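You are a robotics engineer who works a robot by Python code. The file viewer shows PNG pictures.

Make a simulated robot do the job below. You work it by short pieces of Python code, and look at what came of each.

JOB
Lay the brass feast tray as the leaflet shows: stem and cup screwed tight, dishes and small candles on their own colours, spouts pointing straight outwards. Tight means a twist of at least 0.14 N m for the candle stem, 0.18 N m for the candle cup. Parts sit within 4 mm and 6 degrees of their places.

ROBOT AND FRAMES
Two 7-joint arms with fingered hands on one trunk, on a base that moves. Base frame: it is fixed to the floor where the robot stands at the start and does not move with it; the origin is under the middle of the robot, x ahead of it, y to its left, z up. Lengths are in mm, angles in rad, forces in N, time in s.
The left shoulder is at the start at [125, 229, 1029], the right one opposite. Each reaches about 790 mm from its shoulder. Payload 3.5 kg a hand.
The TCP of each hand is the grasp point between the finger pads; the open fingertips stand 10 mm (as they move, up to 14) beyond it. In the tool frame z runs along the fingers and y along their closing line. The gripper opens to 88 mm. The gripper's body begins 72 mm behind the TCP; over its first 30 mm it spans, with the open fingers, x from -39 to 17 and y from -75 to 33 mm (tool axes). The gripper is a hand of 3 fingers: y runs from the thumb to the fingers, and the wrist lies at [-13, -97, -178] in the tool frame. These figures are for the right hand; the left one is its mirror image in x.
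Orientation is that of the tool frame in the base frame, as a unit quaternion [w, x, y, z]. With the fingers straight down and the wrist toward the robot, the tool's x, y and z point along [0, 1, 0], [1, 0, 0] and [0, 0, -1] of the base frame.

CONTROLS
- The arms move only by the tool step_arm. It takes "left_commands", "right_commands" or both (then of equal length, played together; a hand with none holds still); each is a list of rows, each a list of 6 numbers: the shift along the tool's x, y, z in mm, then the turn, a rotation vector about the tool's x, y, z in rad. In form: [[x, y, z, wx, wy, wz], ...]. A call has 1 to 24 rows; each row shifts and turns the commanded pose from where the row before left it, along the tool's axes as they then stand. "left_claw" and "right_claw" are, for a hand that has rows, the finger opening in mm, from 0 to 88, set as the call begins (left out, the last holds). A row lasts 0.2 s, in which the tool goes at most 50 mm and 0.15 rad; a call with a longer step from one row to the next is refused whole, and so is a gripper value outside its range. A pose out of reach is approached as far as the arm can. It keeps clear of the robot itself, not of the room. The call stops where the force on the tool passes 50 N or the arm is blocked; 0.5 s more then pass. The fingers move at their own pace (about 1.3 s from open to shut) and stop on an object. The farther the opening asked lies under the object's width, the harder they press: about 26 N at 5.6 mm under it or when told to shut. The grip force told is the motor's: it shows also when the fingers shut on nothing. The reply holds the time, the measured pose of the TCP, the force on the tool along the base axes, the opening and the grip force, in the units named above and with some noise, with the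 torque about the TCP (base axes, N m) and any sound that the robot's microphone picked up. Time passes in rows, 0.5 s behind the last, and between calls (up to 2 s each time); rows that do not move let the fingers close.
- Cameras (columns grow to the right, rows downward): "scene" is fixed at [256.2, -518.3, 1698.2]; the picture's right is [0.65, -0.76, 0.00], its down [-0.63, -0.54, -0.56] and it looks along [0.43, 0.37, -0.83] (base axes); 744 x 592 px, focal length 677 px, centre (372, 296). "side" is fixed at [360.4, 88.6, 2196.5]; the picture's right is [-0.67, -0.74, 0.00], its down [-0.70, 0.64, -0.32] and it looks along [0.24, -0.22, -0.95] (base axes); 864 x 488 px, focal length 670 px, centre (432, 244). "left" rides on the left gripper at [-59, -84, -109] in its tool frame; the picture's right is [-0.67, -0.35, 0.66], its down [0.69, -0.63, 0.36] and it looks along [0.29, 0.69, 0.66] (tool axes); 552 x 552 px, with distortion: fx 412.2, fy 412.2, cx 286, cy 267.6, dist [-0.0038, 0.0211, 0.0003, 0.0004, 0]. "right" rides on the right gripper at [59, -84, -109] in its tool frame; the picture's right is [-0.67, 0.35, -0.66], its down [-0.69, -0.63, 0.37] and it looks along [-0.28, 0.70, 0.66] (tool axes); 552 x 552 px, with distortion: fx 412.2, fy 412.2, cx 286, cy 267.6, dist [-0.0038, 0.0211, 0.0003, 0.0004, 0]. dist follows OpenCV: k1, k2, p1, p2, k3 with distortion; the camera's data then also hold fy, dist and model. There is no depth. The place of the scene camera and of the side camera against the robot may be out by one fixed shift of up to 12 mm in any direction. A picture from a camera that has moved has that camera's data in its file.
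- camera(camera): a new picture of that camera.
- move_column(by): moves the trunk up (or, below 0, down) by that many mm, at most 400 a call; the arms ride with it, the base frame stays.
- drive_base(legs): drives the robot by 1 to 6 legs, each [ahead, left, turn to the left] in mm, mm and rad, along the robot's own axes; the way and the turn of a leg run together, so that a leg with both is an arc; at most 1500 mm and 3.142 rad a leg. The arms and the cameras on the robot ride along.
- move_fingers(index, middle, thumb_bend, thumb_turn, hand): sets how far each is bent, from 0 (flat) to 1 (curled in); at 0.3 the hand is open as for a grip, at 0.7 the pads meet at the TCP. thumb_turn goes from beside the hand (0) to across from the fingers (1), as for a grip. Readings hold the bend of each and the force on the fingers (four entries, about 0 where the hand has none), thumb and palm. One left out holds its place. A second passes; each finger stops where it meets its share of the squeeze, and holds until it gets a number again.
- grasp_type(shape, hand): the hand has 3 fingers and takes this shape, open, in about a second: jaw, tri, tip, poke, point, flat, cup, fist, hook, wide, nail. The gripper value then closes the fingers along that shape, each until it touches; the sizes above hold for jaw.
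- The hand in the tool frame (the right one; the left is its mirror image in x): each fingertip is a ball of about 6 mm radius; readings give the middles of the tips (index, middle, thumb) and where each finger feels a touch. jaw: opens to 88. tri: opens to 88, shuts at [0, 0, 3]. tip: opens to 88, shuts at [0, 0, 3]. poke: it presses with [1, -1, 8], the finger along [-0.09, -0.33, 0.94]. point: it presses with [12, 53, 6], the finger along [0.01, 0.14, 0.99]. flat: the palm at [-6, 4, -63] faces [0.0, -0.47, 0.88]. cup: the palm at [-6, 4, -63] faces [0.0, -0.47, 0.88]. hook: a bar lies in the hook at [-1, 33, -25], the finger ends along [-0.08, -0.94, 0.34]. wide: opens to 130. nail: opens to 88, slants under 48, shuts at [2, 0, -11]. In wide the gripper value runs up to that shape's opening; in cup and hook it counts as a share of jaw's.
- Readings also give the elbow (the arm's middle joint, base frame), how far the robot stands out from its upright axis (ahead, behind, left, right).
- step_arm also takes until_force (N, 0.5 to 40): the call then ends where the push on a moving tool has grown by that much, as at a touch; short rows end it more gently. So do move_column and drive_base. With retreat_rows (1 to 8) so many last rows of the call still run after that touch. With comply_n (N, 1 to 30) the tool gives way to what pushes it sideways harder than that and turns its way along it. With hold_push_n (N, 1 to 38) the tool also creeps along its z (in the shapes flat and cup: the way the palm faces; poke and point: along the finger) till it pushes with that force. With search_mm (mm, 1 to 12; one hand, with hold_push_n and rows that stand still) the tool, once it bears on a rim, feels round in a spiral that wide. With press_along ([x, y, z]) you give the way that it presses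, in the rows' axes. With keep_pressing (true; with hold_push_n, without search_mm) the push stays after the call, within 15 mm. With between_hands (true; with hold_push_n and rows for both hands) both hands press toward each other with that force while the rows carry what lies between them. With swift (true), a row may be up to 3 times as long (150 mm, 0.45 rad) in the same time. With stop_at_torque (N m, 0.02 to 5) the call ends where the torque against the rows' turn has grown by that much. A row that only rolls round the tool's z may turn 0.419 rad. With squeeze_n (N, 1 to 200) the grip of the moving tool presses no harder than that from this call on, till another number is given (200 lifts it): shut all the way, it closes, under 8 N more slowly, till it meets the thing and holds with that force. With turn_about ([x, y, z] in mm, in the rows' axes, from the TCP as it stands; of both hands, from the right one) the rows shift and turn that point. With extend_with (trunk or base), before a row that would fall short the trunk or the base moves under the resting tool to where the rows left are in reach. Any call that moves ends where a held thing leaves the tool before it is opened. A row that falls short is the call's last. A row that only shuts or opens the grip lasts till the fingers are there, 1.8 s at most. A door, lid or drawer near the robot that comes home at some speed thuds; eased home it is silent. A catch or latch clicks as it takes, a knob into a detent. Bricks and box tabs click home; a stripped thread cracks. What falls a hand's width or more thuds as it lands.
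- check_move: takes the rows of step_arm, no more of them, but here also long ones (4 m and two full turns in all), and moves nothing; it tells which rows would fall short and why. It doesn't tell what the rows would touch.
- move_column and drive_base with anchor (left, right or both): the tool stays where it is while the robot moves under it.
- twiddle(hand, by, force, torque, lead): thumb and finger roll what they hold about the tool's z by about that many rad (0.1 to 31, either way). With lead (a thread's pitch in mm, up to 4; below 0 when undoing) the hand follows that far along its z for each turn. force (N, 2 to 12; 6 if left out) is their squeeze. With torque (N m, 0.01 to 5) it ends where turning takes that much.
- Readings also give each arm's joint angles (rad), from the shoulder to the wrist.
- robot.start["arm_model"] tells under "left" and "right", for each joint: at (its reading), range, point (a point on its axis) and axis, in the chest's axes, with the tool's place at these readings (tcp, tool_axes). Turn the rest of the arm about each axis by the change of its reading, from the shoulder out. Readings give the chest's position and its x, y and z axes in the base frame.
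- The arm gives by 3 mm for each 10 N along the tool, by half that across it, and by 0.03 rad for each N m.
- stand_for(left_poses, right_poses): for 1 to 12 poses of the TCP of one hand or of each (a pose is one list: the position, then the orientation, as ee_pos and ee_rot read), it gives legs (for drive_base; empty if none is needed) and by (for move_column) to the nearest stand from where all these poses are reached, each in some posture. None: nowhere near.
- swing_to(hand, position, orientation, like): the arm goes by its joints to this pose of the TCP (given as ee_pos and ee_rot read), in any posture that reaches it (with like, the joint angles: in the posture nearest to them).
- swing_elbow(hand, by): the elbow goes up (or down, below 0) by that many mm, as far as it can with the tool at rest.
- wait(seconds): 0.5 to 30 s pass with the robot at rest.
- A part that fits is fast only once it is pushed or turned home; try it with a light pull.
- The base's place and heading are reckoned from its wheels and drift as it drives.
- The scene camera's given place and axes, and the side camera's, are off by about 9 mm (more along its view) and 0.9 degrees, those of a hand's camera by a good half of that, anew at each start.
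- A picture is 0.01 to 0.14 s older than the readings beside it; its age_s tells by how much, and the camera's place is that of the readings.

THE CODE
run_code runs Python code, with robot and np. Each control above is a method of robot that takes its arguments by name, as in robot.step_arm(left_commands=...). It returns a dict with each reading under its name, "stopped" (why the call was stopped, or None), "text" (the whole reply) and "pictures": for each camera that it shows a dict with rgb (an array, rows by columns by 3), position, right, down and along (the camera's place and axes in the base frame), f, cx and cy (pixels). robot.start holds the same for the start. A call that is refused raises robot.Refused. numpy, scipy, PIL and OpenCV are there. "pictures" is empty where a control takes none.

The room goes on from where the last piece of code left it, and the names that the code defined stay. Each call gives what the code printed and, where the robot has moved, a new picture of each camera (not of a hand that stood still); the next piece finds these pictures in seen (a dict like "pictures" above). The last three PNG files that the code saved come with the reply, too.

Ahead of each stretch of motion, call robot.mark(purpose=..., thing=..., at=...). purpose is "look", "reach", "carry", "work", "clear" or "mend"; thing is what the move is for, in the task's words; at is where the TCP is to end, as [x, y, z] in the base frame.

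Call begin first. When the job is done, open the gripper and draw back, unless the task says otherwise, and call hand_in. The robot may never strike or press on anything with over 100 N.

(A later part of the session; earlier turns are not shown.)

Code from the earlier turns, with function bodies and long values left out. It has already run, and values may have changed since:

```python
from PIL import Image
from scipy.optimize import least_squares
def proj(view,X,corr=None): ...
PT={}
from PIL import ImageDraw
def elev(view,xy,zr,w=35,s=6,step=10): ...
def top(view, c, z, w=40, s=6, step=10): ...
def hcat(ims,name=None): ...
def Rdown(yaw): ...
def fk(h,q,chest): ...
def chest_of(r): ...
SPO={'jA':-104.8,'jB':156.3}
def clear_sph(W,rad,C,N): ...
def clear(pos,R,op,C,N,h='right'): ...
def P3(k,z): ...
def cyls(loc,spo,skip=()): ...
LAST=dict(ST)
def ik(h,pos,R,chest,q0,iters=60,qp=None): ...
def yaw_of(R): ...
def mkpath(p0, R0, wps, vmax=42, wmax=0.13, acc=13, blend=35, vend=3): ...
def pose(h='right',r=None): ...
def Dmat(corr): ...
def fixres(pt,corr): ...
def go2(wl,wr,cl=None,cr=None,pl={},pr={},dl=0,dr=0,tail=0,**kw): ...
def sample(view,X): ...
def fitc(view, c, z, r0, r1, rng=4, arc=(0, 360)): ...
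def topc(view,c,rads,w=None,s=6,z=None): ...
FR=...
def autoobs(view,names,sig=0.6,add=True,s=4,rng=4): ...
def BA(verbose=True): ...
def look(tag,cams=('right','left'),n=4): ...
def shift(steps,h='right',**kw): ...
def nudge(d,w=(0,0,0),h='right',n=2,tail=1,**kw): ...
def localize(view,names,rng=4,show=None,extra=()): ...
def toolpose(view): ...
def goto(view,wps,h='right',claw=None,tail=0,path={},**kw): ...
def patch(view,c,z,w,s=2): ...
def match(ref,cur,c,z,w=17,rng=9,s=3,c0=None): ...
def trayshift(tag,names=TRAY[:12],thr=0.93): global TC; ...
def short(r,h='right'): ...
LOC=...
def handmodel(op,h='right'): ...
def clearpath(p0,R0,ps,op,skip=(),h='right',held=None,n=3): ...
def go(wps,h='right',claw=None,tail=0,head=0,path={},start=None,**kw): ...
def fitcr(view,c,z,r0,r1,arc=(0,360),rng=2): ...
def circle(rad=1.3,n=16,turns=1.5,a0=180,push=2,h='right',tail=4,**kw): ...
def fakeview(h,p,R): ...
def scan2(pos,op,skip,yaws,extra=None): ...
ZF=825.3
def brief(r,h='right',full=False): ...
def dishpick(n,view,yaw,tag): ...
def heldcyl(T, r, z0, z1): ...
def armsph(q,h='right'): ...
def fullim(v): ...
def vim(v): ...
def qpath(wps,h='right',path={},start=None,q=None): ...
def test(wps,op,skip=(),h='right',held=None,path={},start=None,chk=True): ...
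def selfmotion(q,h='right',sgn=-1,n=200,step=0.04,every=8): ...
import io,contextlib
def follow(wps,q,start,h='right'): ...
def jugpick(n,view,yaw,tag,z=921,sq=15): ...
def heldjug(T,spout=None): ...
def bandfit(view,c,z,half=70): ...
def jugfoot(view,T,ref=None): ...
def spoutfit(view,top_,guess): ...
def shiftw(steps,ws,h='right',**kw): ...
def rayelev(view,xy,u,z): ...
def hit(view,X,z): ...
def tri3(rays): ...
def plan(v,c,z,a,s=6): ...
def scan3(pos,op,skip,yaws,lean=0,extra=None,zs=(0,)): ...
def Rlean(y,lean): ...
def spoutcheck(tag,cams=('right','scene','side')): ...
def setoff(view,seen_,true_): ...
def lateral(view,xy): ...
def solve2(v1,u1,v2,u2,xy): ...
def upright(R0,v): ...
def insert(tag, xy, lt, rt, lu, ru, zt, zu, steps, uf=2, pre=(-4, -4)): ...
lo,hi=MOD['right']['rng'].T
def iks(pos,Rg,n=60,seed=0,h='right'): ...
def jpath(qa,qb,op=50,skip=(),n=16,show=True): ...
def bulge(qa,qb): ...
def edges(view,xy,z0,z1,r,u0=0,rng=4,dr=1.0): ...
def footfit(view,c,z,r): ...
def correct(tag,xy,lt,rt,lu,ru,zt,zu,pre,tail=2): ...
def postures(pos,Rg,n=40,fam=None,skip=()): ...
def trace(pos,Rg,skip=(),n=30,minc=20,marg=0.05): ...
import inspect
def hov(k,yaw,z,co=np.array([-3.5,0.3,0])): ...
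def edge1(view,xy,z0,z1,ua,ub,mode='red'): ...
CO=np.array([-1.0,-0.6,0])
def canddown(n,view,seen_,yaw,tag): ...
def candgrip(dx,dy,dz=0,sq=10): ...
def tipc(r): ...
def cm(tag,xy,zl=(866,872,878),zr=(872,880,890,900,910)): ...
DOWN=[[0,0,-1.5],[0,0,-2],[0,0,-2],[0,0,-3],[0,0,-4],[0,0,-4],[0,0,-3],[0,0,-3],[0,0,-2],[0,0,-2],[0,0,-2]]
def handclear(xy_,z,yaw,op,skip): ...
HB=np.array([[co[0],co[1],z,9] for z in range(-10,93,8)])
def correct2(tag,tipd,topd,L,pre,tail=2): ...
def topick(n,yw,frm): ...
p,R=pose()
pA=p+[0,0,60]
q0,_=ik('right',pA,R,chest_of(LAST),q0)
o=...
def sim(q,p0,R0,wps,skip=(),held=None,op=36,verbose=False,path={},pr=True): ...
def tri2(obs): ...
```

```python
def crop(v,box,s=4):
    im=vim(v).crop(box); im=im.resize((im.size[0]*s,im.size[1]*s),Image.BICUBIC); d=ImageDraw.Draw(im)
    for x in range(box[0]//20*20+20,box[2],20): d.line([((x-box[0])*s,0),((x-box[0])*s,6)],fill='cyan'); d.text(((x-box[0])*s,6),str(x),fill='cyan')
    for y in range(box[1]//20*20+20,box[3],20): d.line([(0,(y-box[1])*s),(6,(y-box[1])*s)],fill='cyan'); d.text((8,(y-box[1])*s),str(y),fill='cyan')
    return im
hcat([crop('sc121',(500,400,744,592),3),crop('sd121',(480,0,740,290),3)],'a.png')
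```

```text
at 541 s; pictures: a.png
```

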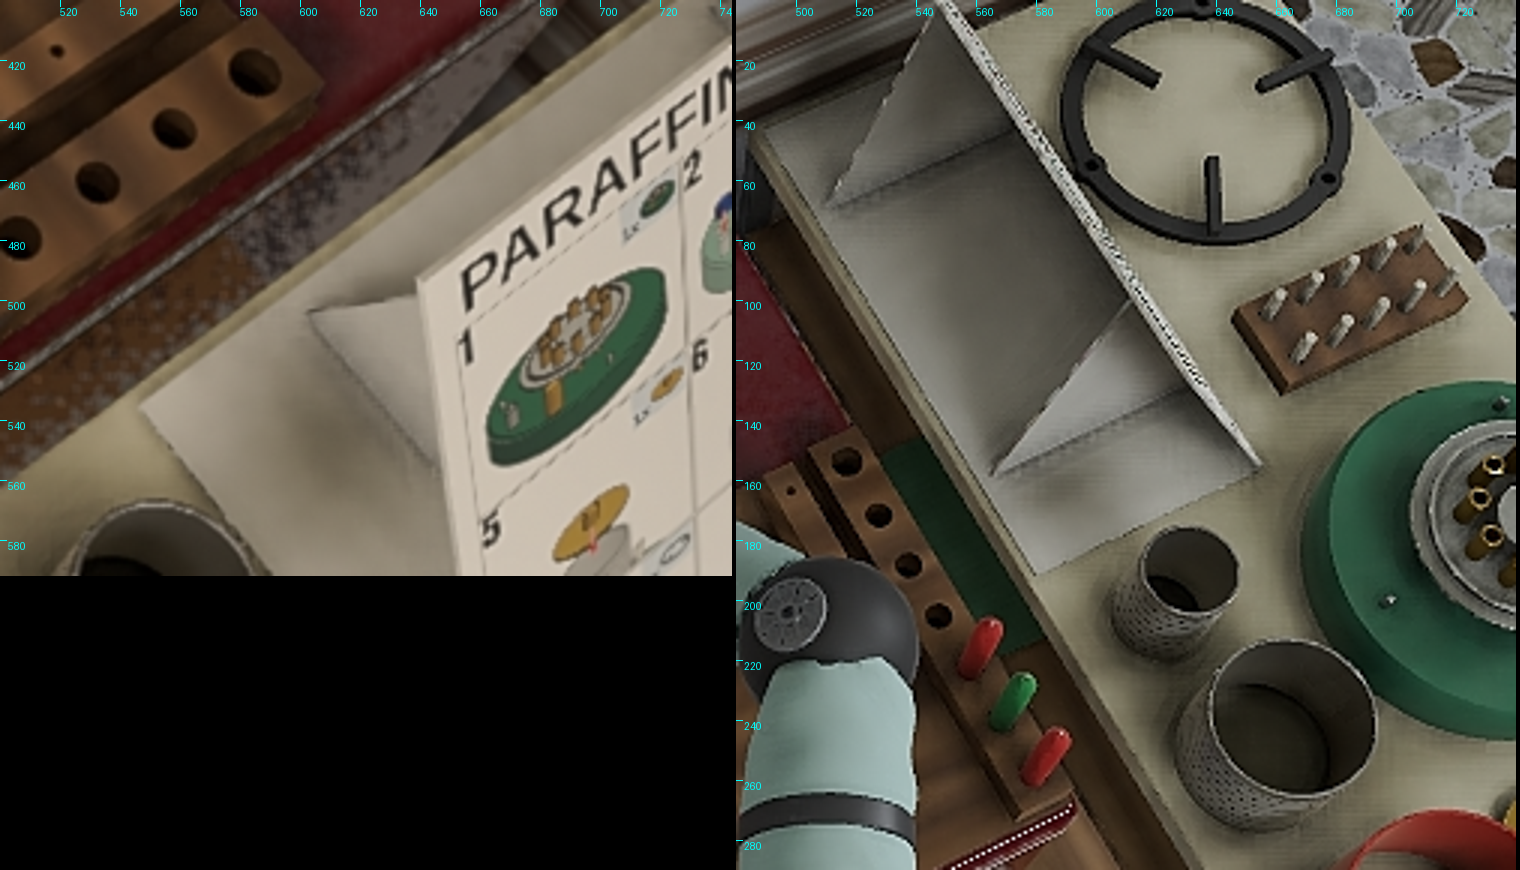

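```python
for u in((635,130),(637,128),(630,122)): print(tri2([('sc121',(639,493)),('sd121',u)]))
print('base corner',tri2([('sc121',(547,535)),('sd121',(579,191))]))
for z in(1050,1100,1150,1200): 
    X=hit('sc121',(639,493),z); print(z,X,proj('sd121',X))
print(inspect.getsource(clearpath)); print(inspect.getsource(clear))
```

```text
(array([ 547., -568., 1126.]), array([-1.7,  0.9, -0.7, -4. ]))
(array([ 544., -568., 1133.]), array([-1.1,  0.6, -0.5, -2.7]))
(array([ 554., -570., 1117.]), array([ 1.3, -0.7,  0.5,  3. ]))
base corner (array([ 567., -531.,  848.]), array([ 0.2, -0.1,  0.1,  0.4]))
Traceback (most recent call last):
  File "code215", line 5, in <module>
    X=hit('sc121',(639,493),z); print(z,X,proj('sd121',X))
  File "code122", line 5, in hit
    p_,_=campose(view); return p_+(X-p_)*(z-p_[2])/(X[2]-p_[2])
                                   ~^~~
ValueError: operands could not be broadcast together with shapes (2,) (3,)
at 541 s; pictures: none, as the robot has not moved
```

```python
A=np.array([549,-569,1123.]); d_=hit if False else None
def onz(view,uv,z):
    s=least_squares(lambda x:proj(view,np.r_[x,z])-np.array(uv),[600,-600]); return np.r_[s.x,z]
B=onz('sc121',(744,414),1123); Cb=onz('sd121',(655,154),848); print(B,Cb)
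e=(B-A)/np.linalg.norm(B-A); LF=np.array([A+(Cb-A)*s+e*t_ for s in np.linspace(0,1,20) for t_ in np.linspace(0,400,41)])
def leafclear(q):
    S=armsph(q); return round(float((np.linalg.norm(S[:,None,:3]-LF[None],axis=2)-S[:,3:4]).min()))
for n,yw in(('c3',35),('c3',40),('c3',50),('c1',50),('c2',50)):
    q=o[55].copy(); ps=mkpath(pA,R,[(np.array([820,-170,1000]),Rdown(42),60)]+topick(n,yw,None)); m=[]
    for p_,R_ in ps: q,ok=ik('right',p_,R_,chest_of(LAST),q); m.append(leafclear(q))
    print(n,yw,min(m),m[-8:],q.round(2).tolist(),round(float(handclear(PT[n],922,yw,36,(n,'c3'))[0])))
```

```text
[ 680.3 -605.6 1123. ] [ 517.9 -721.9  848. ]
c3 35 34 [102, 83, 69, 55, 35, 34, 38, 39] [-0.37, 0.93, 0.87, 1.15, 2.12, -1.84, -0.78] 16
c3 40 27 [99, 77, 63, 47, 27, 27, 31, 32] [-0.34, 0.96, 0.85, 1.1, 2.17, -1.91, -0.84] 18
c3 50 13 [93, 66, 51, 33, 13, 14, 16, 17] [-0.29, 1.02, 0.79, 0.99, 2.26, -2.04, -0.95] 24
c1 50 93 [107, 102, 103, 101, 93, 93, 95, 96] [-0.57, 0.84, 0.96, 1.3, 2.33, -2.08, -0.9] 17
c2 50 51 [92, 79, 74, 63, 51, 51, 55, 55] [-0.44, 0.93, 0.89, 1.17, 2.29, -2.06, -0.91] 23
at 541 s; pictures: none, as the robot has not moved
```

```python
robot.mark(purpose='clear',thing='green small candle',at=[844,-80,980])
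r=robot.step_arm(right_commands=[[0]*6]*2,right_claw=36); brief(r); assert r['right_opening']>28
p,R=pose(); r=go([(p+[0,0,62],None)])
yw=36; Rg=Rdown(yw); tg=np.r_[PT['c3'][:2],0]-Rg@CO
robot.mark(purpose='reach',thing='red small candle',at=[float(tg[0]),float(tg[1]),923])
r=robot.swing_elbow(hand='right',by=-185); brief(r)
wps=[(np.array([820,-170,995]),Rdown(40),60),(tg+[12,25,995],Rg,35),(tg+[0,0,972],Rg)]
ch,ca=test(wps,36); assert ch>15 and ca>30
r=go(wps); print('leaflet',leafclear(np.array(LAST['right_joint angles'])))
look('122',['right']); v='r122'
hcat([vim(v),top(v,PT['c3'],940,14,14,5),elev(v,PT['c3'],(820,955),w=20,s=4,step=10)],'a.png')
```

```text
right t 542.5 pos [843.6 -80.3 916.4] yaw 42.0 tilt [ 0.6 -0.1] F [0.14, 0.01, 0.48] open 35.8 ff [0.0, 0.0, 0.0, 0.0] q [1.15, 1.32, -1.58, 1.42, 2.18, -0.47, -0.43] elbow [ 545. -242. 1246.] stopped: None
right t 543.9 pos [845.4 -79.9 979.4] yaw 42.0 tilt [0.6 0.1] F [-0.6, -0.6, 0.1] open 35.6 ff [0.0, 0.0, 0.1, 0.1] q [1.26, 1.41, -1.57, 1.5, 2.18, -0.59, -0.3] elbow [ 535. -252. 1276.] stopped: None
right t 545.7 pos [845.1 -80.2 979.1] yaw 42.0 tilt [0.5 0.2] F [0.3, 0.3, -1.3] open 35.6 ff [0.1, 0.0, 0.0, 0.1] q [0.52, 0.9, -0.11, 1.47, 1.62, -1.5, 0.02] elbow [ 504. -218. 1091.] stopped: None
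16 rows; hand 26.3 ('c3', 'sph31', 'row', 15) | arm (113.0, 's3', 0) True q [-0.49, 1.04, 0.87, 1.22, 2.27, -1.83, -0.72] elbow [ 270. -308. 1130.]
every row is in reach
right t 549.1 pos [ 542.  -437.8  970.7] yaw 36.1 tilt [0.3 0.2] F [-0.1, 0.3, -0.6] open 35.6 ff [0.1, 0.0, 0.1, 0.1] q [-0.49, 1.01, 0.9, 1.25, 2.26, -1.85, -0.7] elbow [ 265. -304. 1124.] stopped: None
leaflet 43
at 549 s; pictures: scene, right, side, a.png
```

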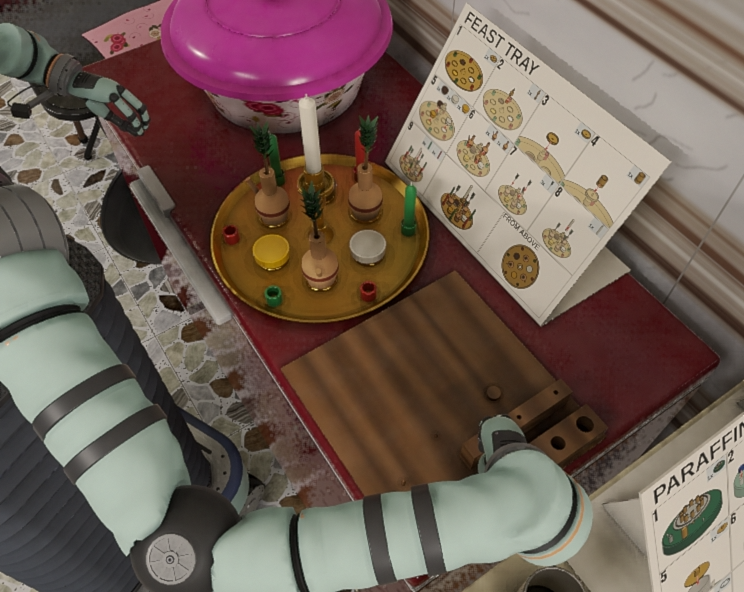

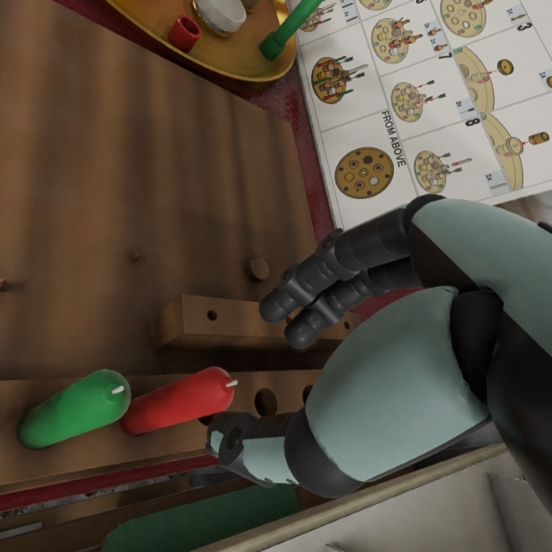

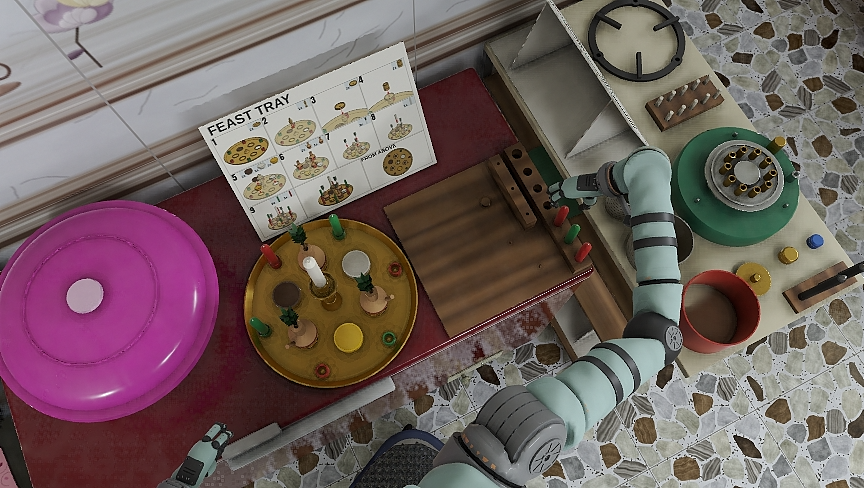

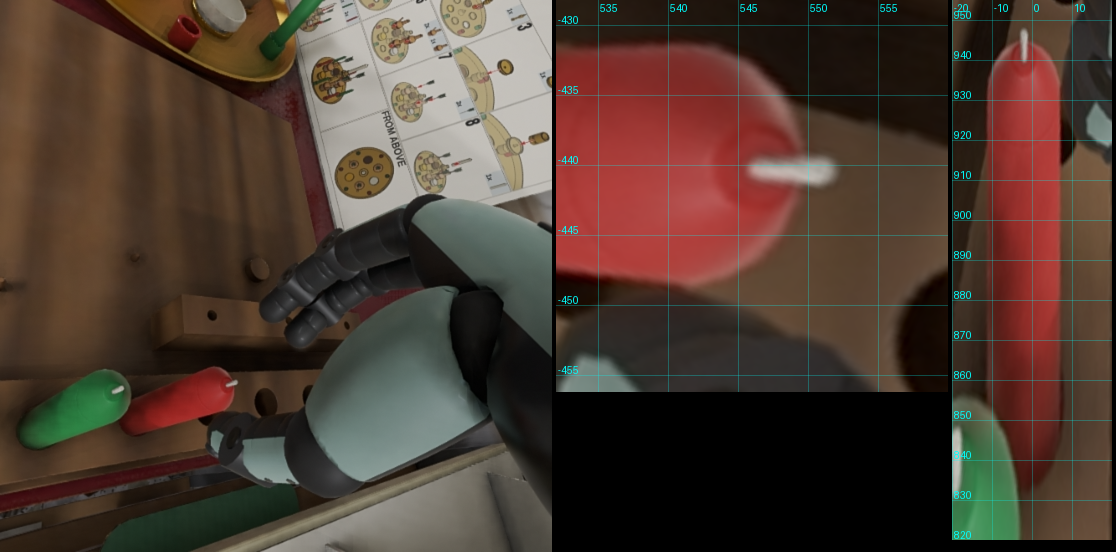

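```python
p,R=canddown('c3','r122',[546.2,-440.2],36,'123')
```

```text
6 rows; hand 16.3 ('c2', 'sph28', 'row', 5) | arm (107.2, 'c1', 5) True q [-0.39, 0.96, 0.83, 1.15, 2.16, -1.81, -0.81] elbow [ 280. -297. 1101.]
every row is in reach
right t 550.6 pos [ 546.2 -441.   922.4] yaw 35.9 tilt [-0.2 -0.1] F [0.3, 1.5, 0.5] open 35.6 ff [0.0, 0.0, 0.0, 0.0] q [-0.41, 0.96, 0.84, 1.16, 2.16, -1.8, -0.8] elbow [ 279. -294. 1102.] stopped: None
at 551 s; pictures: scene, right, side, a.png
```

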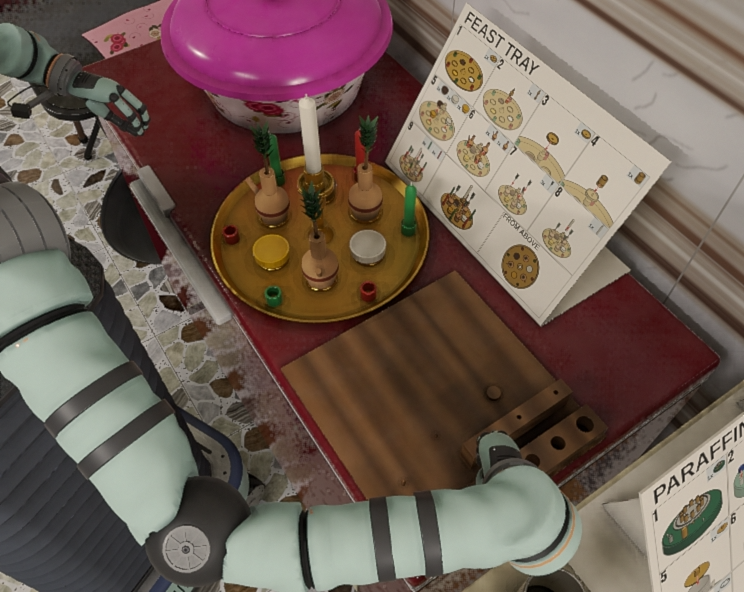

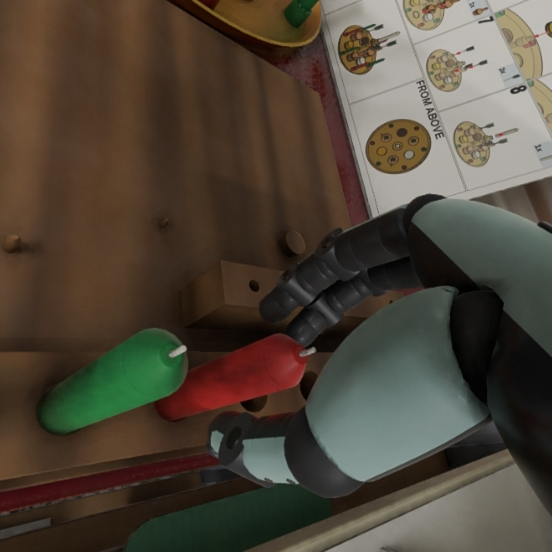

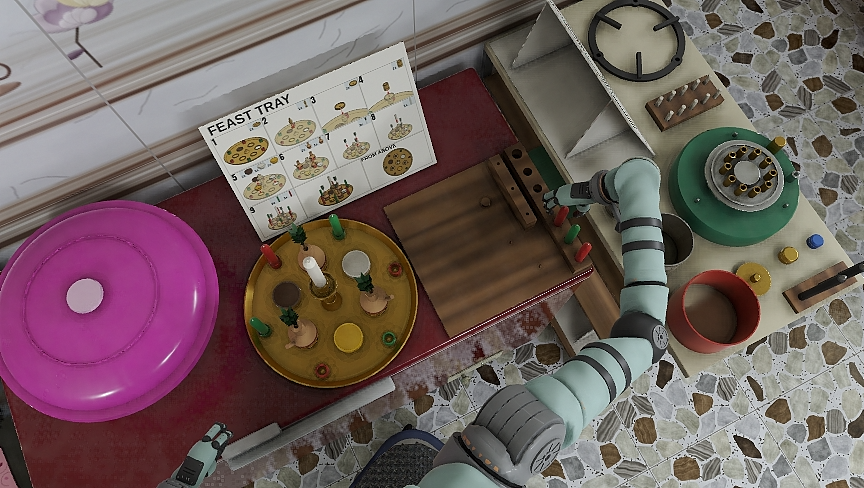

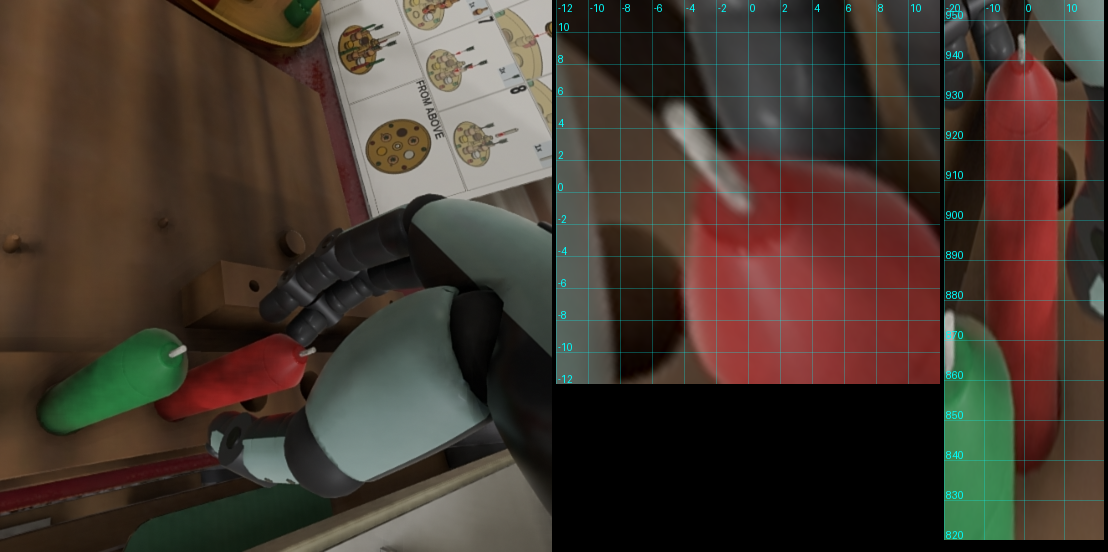

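```python
r,cc=candgrip(0,0,0)
ff=r['right_finger forces']; assert ff[4]>3 and ff[0]+ff[1]>3
robot.mark(purpose='carry',thing='red small candle',at=[701,-117,951])
r=shift([[0,0,3]]+[[0,0,6]]*6,until_force=5); cc=tipc(r); assert not r['stopped']
co=np.r_[cc,0]; HB=np.array([[co[0],co[1],z,9] for z in range(-10,93,8)])
p,R=pose(); yaw=30; t,Rg=hov('R2',yaw,951,co)
wps=[(p+[5,25,28],Rdown(36),25),(np.array([680,-190,990]),Rg,60),(np.r_[t[:2],980],Rg,20),(t,Rg)]
ch,ca=test(wps,9,skip=('c3',),held=HB); assert ch>6 and ca>30
r=go(wps,path=dict(vend=2),tail=1); cc=tipc(r)
look('124',['right','left','scene']); xy=PT['R2']; localize('l124',['G3','R3'],rng=6)
cs=fitc('r124',xy,847.2,*FR['R'][:2],4); print(cs)
def rm(v,xy):
    print('R candle',[(z,[float(x) for x in edges(v,xy,z-3,z+3,8.9,u0=0)[:2]]) for z in (872,880,890,900,910)])
    print('R socket',[(z,[float(x) for x in edges(v,xy,z-2,z+2,12.7)[:2]]) for z in(836,840,844)], lateral(v,xy))
rm('r124',xy)
hcat([elev('l124',xy,(820,970),w=25,s=5,step=10),elev('sc124',xy,(820,970),w=25,s=5,step=10),elev('r124',xy,(800,970),w=25,s=5,step=10),topc('r124',cs,[9.5,13],w=20,s=12)],'a.png')
```

```text
right t 552.7 pos [ 546.1 -441.   922.6] yaw 35.9 tilt [-0.2 -0.1] F [-0.01, 0.3, 0.11] open 10.3 ff [5.6, 2.4, 7.3, 0.0] q [-0.41, 0.96, 0.84, 1.17, 2.16, -1.8, -0.8] elbow [ 279. -294. 1102.] stopped: None
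   > right_touch: [[3.1, 5.5, 3.8], [-7.2, 4.9, 2.3], [-0.1, -10.7, 1.4]]
tips [[5.3, 9.3], [-9.7, 9.7], [0.4, -15.2]] centre [-2.  -1.5] [0.7 1.2 1.7]
right t 554.8 pos [ 547.9 -440.1  962.7] yaw 36.0 tilt [-0.2 -0.2] F [-0.6, -0.3, -0.2] open 10.3 ff [5.7, 2.5, 7.2, 0.0] q [-0.47, 1.02, 0.87, 1.23, 2.24, -1.83, -0.72] elbow [ 271. -305. 1126.] stopped: None
   > right_touch: [[3.0, 4.9, 4.2], [-6.6, 4.8, 2.9], [-1.7, -11.8, 1.5]]
centre [-2.  -1.5] [0.7 1.2 1.7]
14 rows; hand 8.8 ('R2', 'held', 'row', 13) | arm (104.6, 's3', 13) True q [-0.08, 1.0, 0.12, 2.03, 1.46, -1.36, 0.33] elbow [ 362. -282. 1079.]
every row is in reach
right t 558.1 pos [ 701.8 -116.5  952. ] yaw 29.8 tilt [ 0.1 -0. ] F [0.0, -0.4, -0.5] open 8.7 ff [5.4, 2.2, 6.9, 0.1] q [-0.09, 0.97, 0.16, 2.04, 1.46, -1.39, 0.34] elbow [ 362. -280. 1077.] stopped: None
   > right_touch: [[3.8, 4.6, 3.8], [-6.9, 5.9, 3.8], [-1.5, -10.8, 2.3]]
centre [-2.3 -1.9] [0.5 1.  1.2]
loc l124 [0.8 0.1 0.1] [-0.02, -0.01, 0.08] res px [0.4 0.2]
[ 700.2 -118.4  847.2]
R candle [(872, [1.3, 9.2]), (880, [1.3, 9.0]), (890, [1.5, 9.1]), (900, [1.5, 9.0]), (910, [1.6, 9.1])]
R socket [(836, [0.4, 13.4]), (840, [1.1, 12.8]), (844, [0.9, 12.9])] [-0.1 -1. ]
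at 558 s; pictures: scene, right, side, a.png
```

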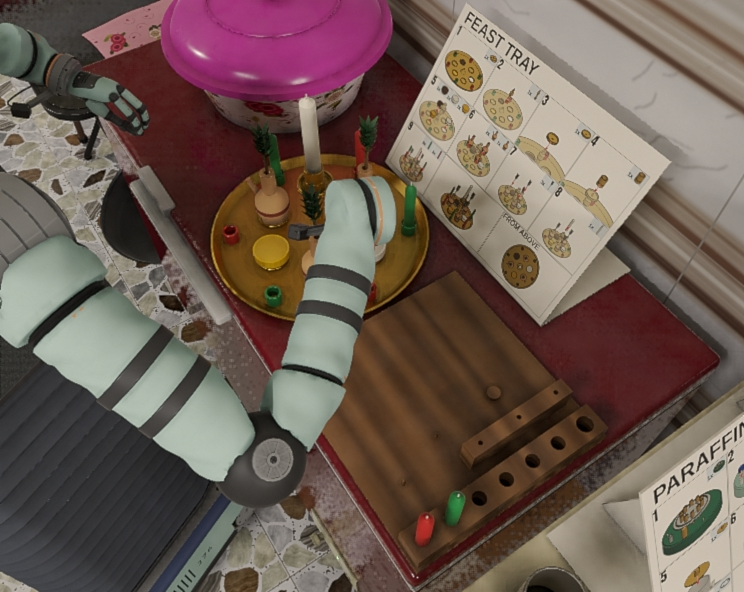

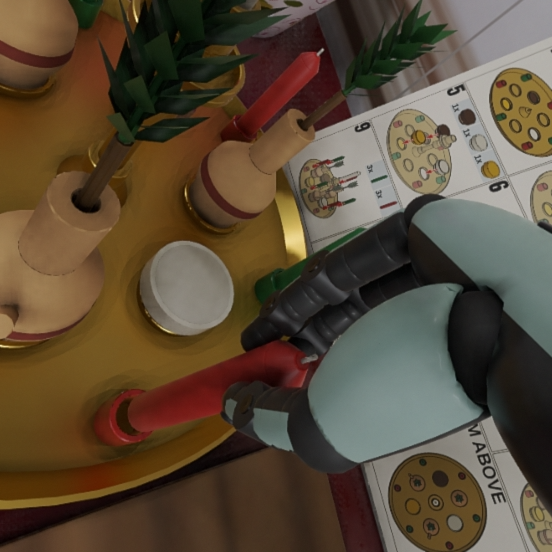

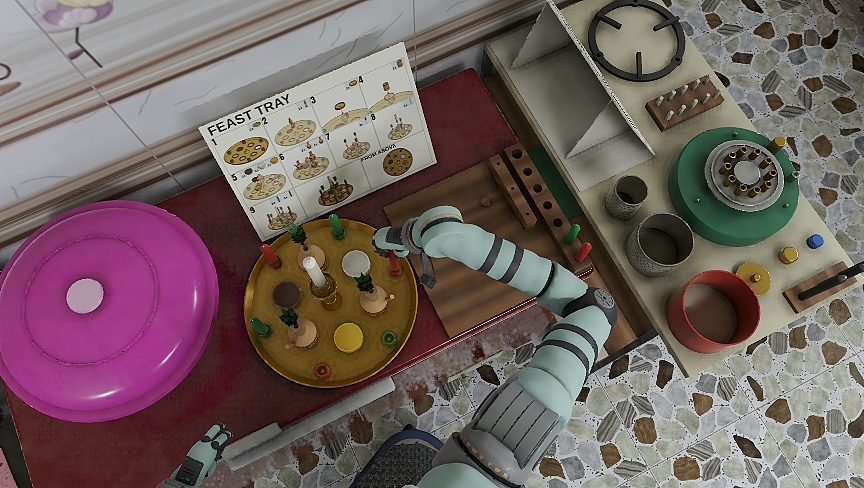

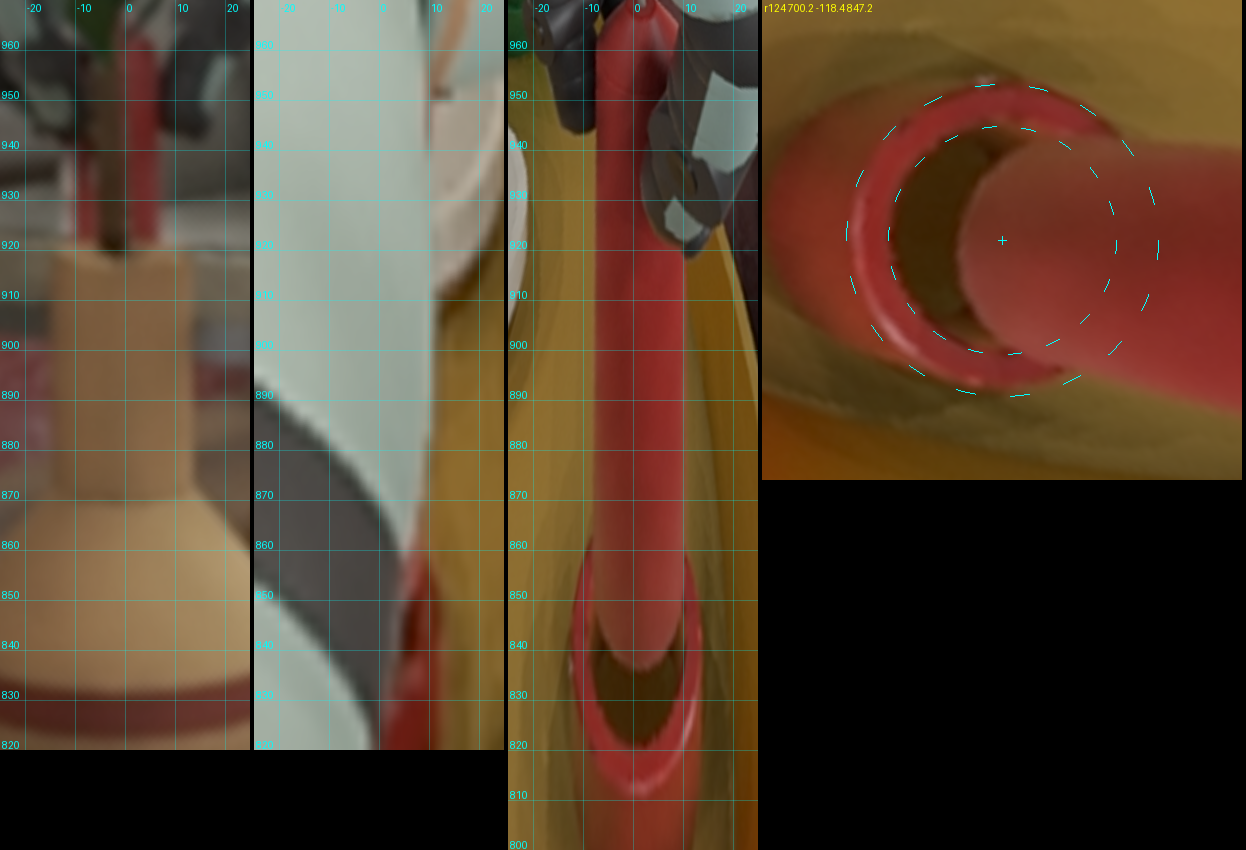

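```python
r=correct2('124',(-1.1,-0.4),(1.1,-0.9),90,(-4.5,-4.5))
look('125',['right'])
cs=fitc('r125',xy,847.2,*FR['R'][:2],4); print(cs); rm('r125',xy)
hcat([elev('r125',xy,(810,890),w=20,s=8,step=5),topc('r125',cs,[9.5,13],w=20,s=14)],'a.png')
```

```text
right t 559.0 pos [ 701.4 -114.4  944.3] yaw 29.8 tilt [ 1.1 -0.4] F [0.3, -0.27, -0.05] open 8.6 ff [5.5, 2.3, 6.9, 0.0] q [-0.1, 0.95, 0.15, 2.05, 1.42, -1.37, 0.32] elbow [ 353. -278. 1068.] stopped: None
   > right_touch: [[3.2, 4.7, 3.6], [-7.2, 5.3, 3.8], [-0.8, -9.7, 2.6]]
[ 702.7 -117.   847.2]
R candle [(872, [-0.6, 9.0]), (880, [-0.6, 8.9]), (890, [-0.5, 8.9]), (900, [-0.4, 9.0]), (910, [-0.4, 9.0])]
R socket [(836, [0.1, 12.3]), (840, [0.0, 12.6]), (844, [-0.2, 12.9])] [-0.2 -1. ]
at 559 s; pictures: scene, right, side, a.png
```

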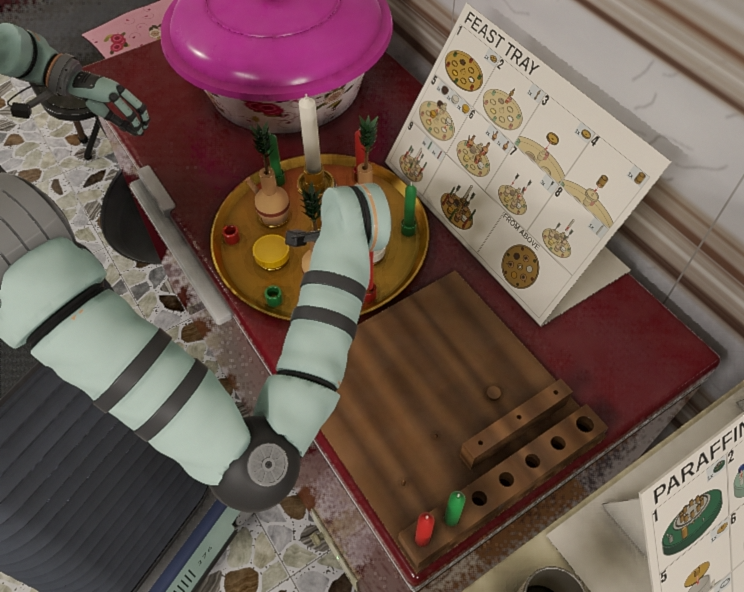

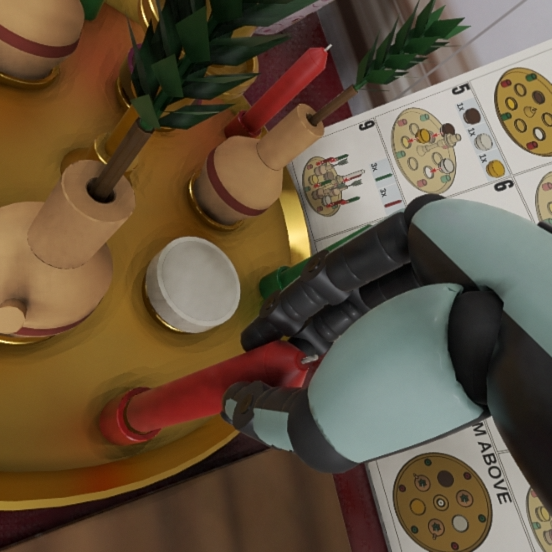

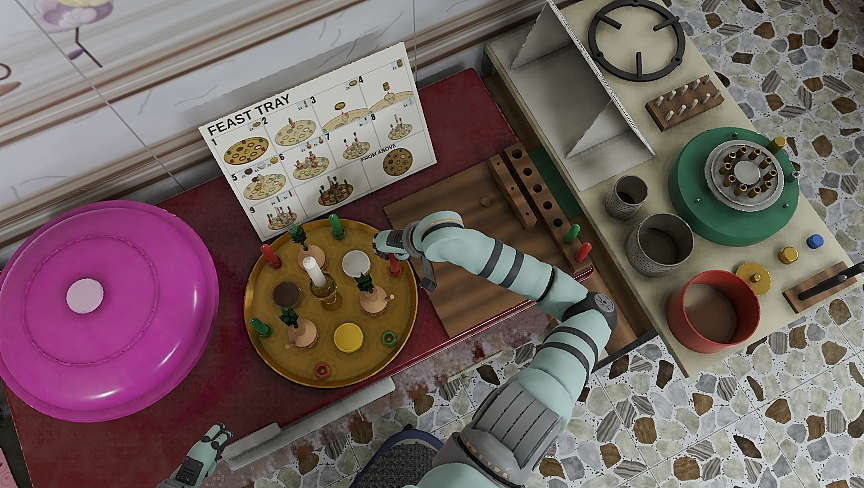

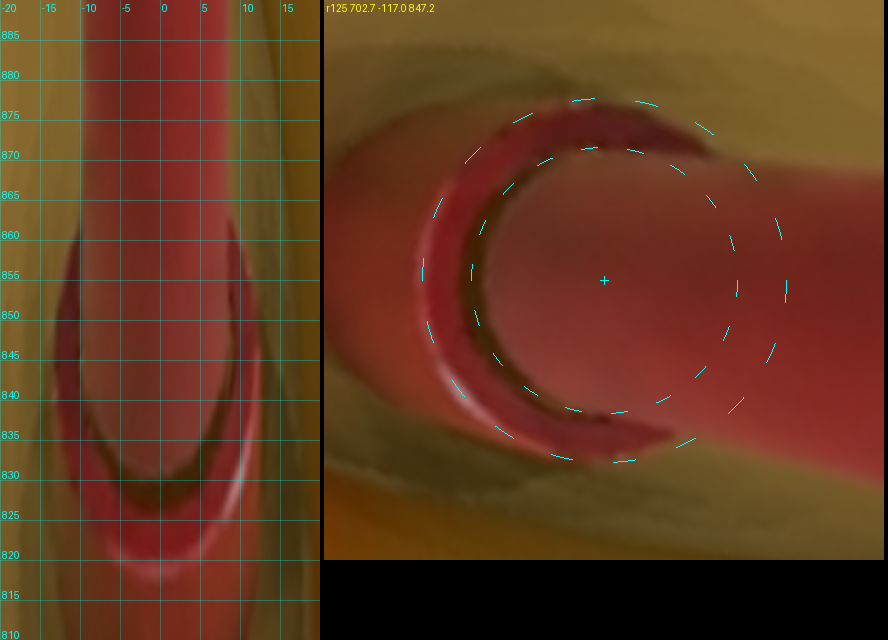

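```python
D=[list(d) for d in DOWN]+[[0,0,-1.5]]; D[0][0]=0.35; D[0][1]=-0.35
r=shift(D,until_force=2.5)
look('126',['right'])
hcat([elev('r126',xy,(810,950),w=20,s=5,step=5),top('r126',xy,847.2,20,14,5)],'a.png')
```

```text
right t 561.7 pos [ 701.7 -115.9  919.2] yaw 29.8 tilt [ 1.1 -0.4] F [-0.1, -0.5, -0.6] open 9.7 ff [7.4, 4.8, 8.4, 0.0] q [-0.1, 0.88, 0.13, 2.0, 1.36, -1.33, 0.25] elbow [ 350. -267. 1052.] stopped: stopped in row 11 (right hand): the force on the tool changed by as much as was asked; the commanded pose now lies on the row's line, as far along as the tool got
   > right_touch: [[3.4, 4.6, 3.2], [-5.9, 5.7, 2.6], [-0.2, -10.5, 2.2]]
at 562 s; pictures: scene, right, side, a.png
```

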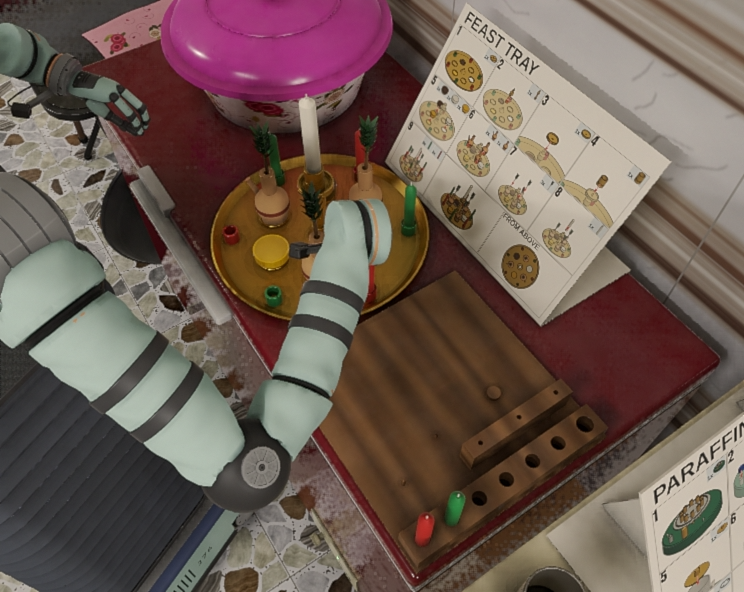

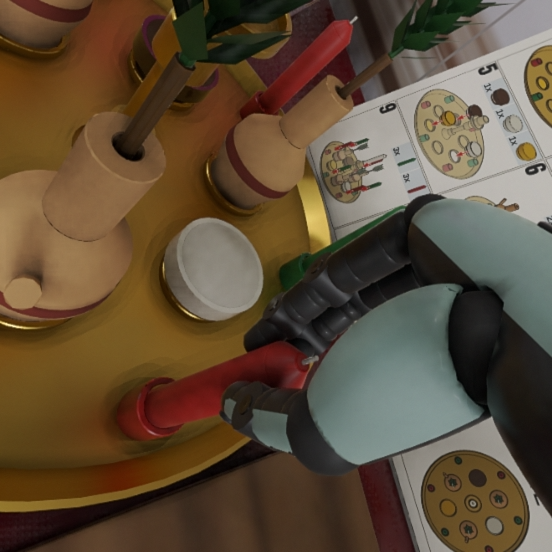

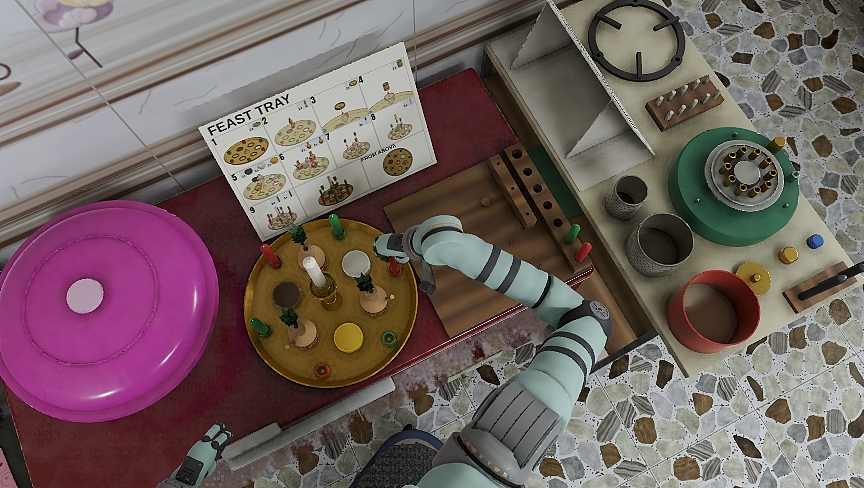

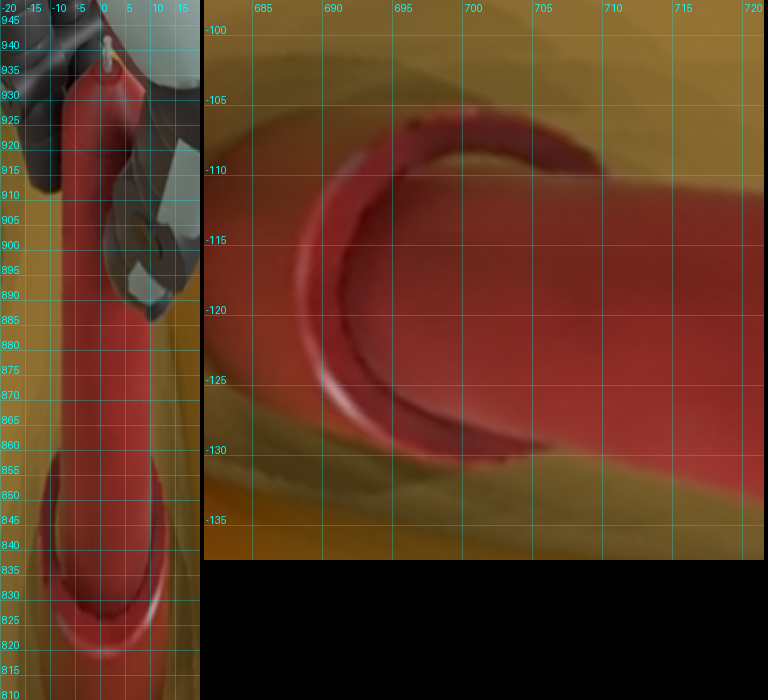

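```python
LOC['c3']=P3('R2',ZF)
p,R=pose(); q0=np.array(LAST['right_joint angles'])
HBc=np.array([[-1,-1,z,9] for z in range(-10,93,8)])
for yw in(50,60,68):
    print('yaw',yw)
    q,p1,R1_=sim(q0,p,R,[(p+[0,0,62],None,8),(np.array([650,-210,990]),Rdown(38),60)]+topick('c1',yw,None),skip=('c1','c3')); print('   leaf',leafclear(q))
    for xr,zr in((590,968),(605,968),(612,975)):
        t,Rg=hov('R3',58,951,CO)
        _=sim(q,p1+[0,0,39],R1_,[(p1+[4,25,55],None,20),(np.array([xr-10,-200,zr]),Rdown(52),80),(np.array([xr,-40,zr]),Rdown(52),60),(np.array([xr+5,70,zr]),Rdown(55),50),(np.r_[t[:2],zr],Rg,12),(t,Rg)],skip=('c1','R3'),op=9,held=HBc)
```

```text
yaw 50
   n 16 ok True hand 17 c2 arm (91, 's3') marg 0.36 j5 maxdq 0.18 q [-0.63, 0.88, 0.9, 1.3, 2.36, -1.97, -0.97] [ 217. -286. 1111.]
   leaf 96
   n 19 ok True hand 9 R3 arm (61, 's3') marg 0.05 j4 maxdq 0.16 q [0.32, 0.69, -0.44, 2.25, 1.3, -1.66, 0.58] [ 457. -184. 1020.]
   n 19 ok True hand 9 R3 arm (61, 's3') marg 0.10 j4 maxdq 0.16 q [0.33, 0.71, -0.44, 2.26, 1.3, -1.64, 0.58] [ 458. -186. 1022.]
   n 19 ok True hand 6 s3 arm (61, 's3') marg 0.11 j4 maxdq 0.16 q [0.34, 0.73, -0.47, 2.26, 1.29, -1.61, 0.59] [ 462. -191. 1029.]
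yaw 60
   n 16 ok True hand 22 c2 arm (91, 's3') marg 0.27 j5 maxdq 0.18 q [-0.6, 0.94, 0.85, 1.23, 2.44, -2.09, -1.06] [ 232. -295. 1119.]
   leaf 81
   n 19 ok True hand 9 R3 arm (61, 's3') marg 0.05 j4 maxdq 0.16 q [0.32, 0.69, -0.44, 2.25, 1.3, -1.66, 0.58] [ 457. -184. 1020.]
   n 19 ok True hand 9 R3 arm (61, 's3') marg 0.10 j4 maxdq 0.16 q [0.33, 0.71, -0.45, 2.26, 1.3, -1.64, 0.58] [ 458. -186. 1023.]
   n 19 ok True hand 6 s3 arm (61, 's3') marg 0.11 j4 maxdq 0.16 q [0.34, 0.73, -0.47, 2.26, 1.29, -1.61, 0.59] [ 462. -191. 1029.]
yaw 68
   n 16 ok True hand 25 c2 arm (91, 's3') marg 0.20 j5 maxdq 0.19 q [-0.58, 0.98, 0.8, 1.18, 2.5, -2.18, -1.12] [ 244. -301. 1124.]
   leaf 70
   n 19 ok True hand 9 R3 arm (61, 's3') marg 0.05 j4 maxdq 0.16 q [0.32, 0.69, -0.44, 2.25, 1.3, -1.66, 0.58] [ 457. -184. 1020.]
   n 19 ok True hand 9 R3 arm (61, 's3') marg 0.10 j4 maxdq 0.16 q [0.33, 0.71, -0.44, 2.26, 1.3, -1.64, 0.58] [ 458. -186. 1022.]
   n 19 ok True hand 6 s3 arm (61, 's3') marg 0.11 j4 maxdq 0.16 q [0.34, 0.73, -0.47, 2.26, 1.29, -1.61, 0.59] [ 462. -191. 1029.]
at 562 s; pictures: none, as the robot has not moved
```

```python
yw=57; Rg=Rdown(yw); tg=np.r_[PT['c1'][:2],0]-Rg@CO
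robot.mark(purpose='clear',thing='red small candle',at=[701,-116,980])
r=robot.step_arm(right_commands=[[0]*6]*2,right_claw=36); brief(r); assert r['right_opening']>28
p,R=pose(); r=go([(p+[0,0,50],None)],path=dict(vend=14))
wps=[(p+[-2,-6,68],None,10),(np.array([650,-210,990]),Rdown(38),60),(tg+[18,25,992],Rg,35),(tg+[0,0,972],Rg)]
ch,ca=test(wps,36); assert ch>12 and ca>30
robot.mark(purpose='reach',thing='red small candle',at=[float(tg[0]),float(tg[1]),923])
r=go(wps)
look('127',['right']); v='r127'
hcat([vim(v),top(v,PT['c1'],940,14,14,5),elev(v,PT['c1'],(820,955),w=20,s=4,step=10)],'a.png')
```

```text
right t 563.3 pos [ 701.5 -115.8  919.2] yaw 29.8 tilt [ 1.1 -0.4] F [0.05, 0.06, 0.17] open 36.4 ff [0.1, 0.0, 0.0, 0.0] q [-0.1, 0.88, 0.13, 2.0, 1.36, -1.33, 0.25] elbow [ 350. -267. 1052.] stopped: None
right t 564.7 pos [ 701.2 -114.   968.3] yaw 29.8 tilt [ 1.1 -0.5] F [-0.1, 0.0, 0.0] open 36.4 ff [0.0, 0.0, 0.1, 0.0] q [-0.09, 1.0, 0.18, 2.08, 1.47, -1.4, 0.38] elbow [ 363. -285. 1086.] stopped: None
14 rows; hand 25.7 ('c1', 'sph31', 'row', 12) | arm (119.7, 's3', 0) True q [-0.72, 0.99, 0.92, 1.32, 2.54, -2.06, -0.95] elbow [ 216. -302. 1149.]
every row is in reach
right t 567.8 pos [ 459.3 -421.8  970.2] yaw 57.1 tilt [0.1 0.1] F [0.9, 0.7, -0.8] open 36.4 ff [0.1, 0.0, 0.0, 0.1] q [-0.71, 0.99, 0.93, 1.31, 2.55, -2.08, -0.95] elbow [ 215. -303. 1151.] stopped: None
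at 568 s; pictures: scene, right, side, a.png
```

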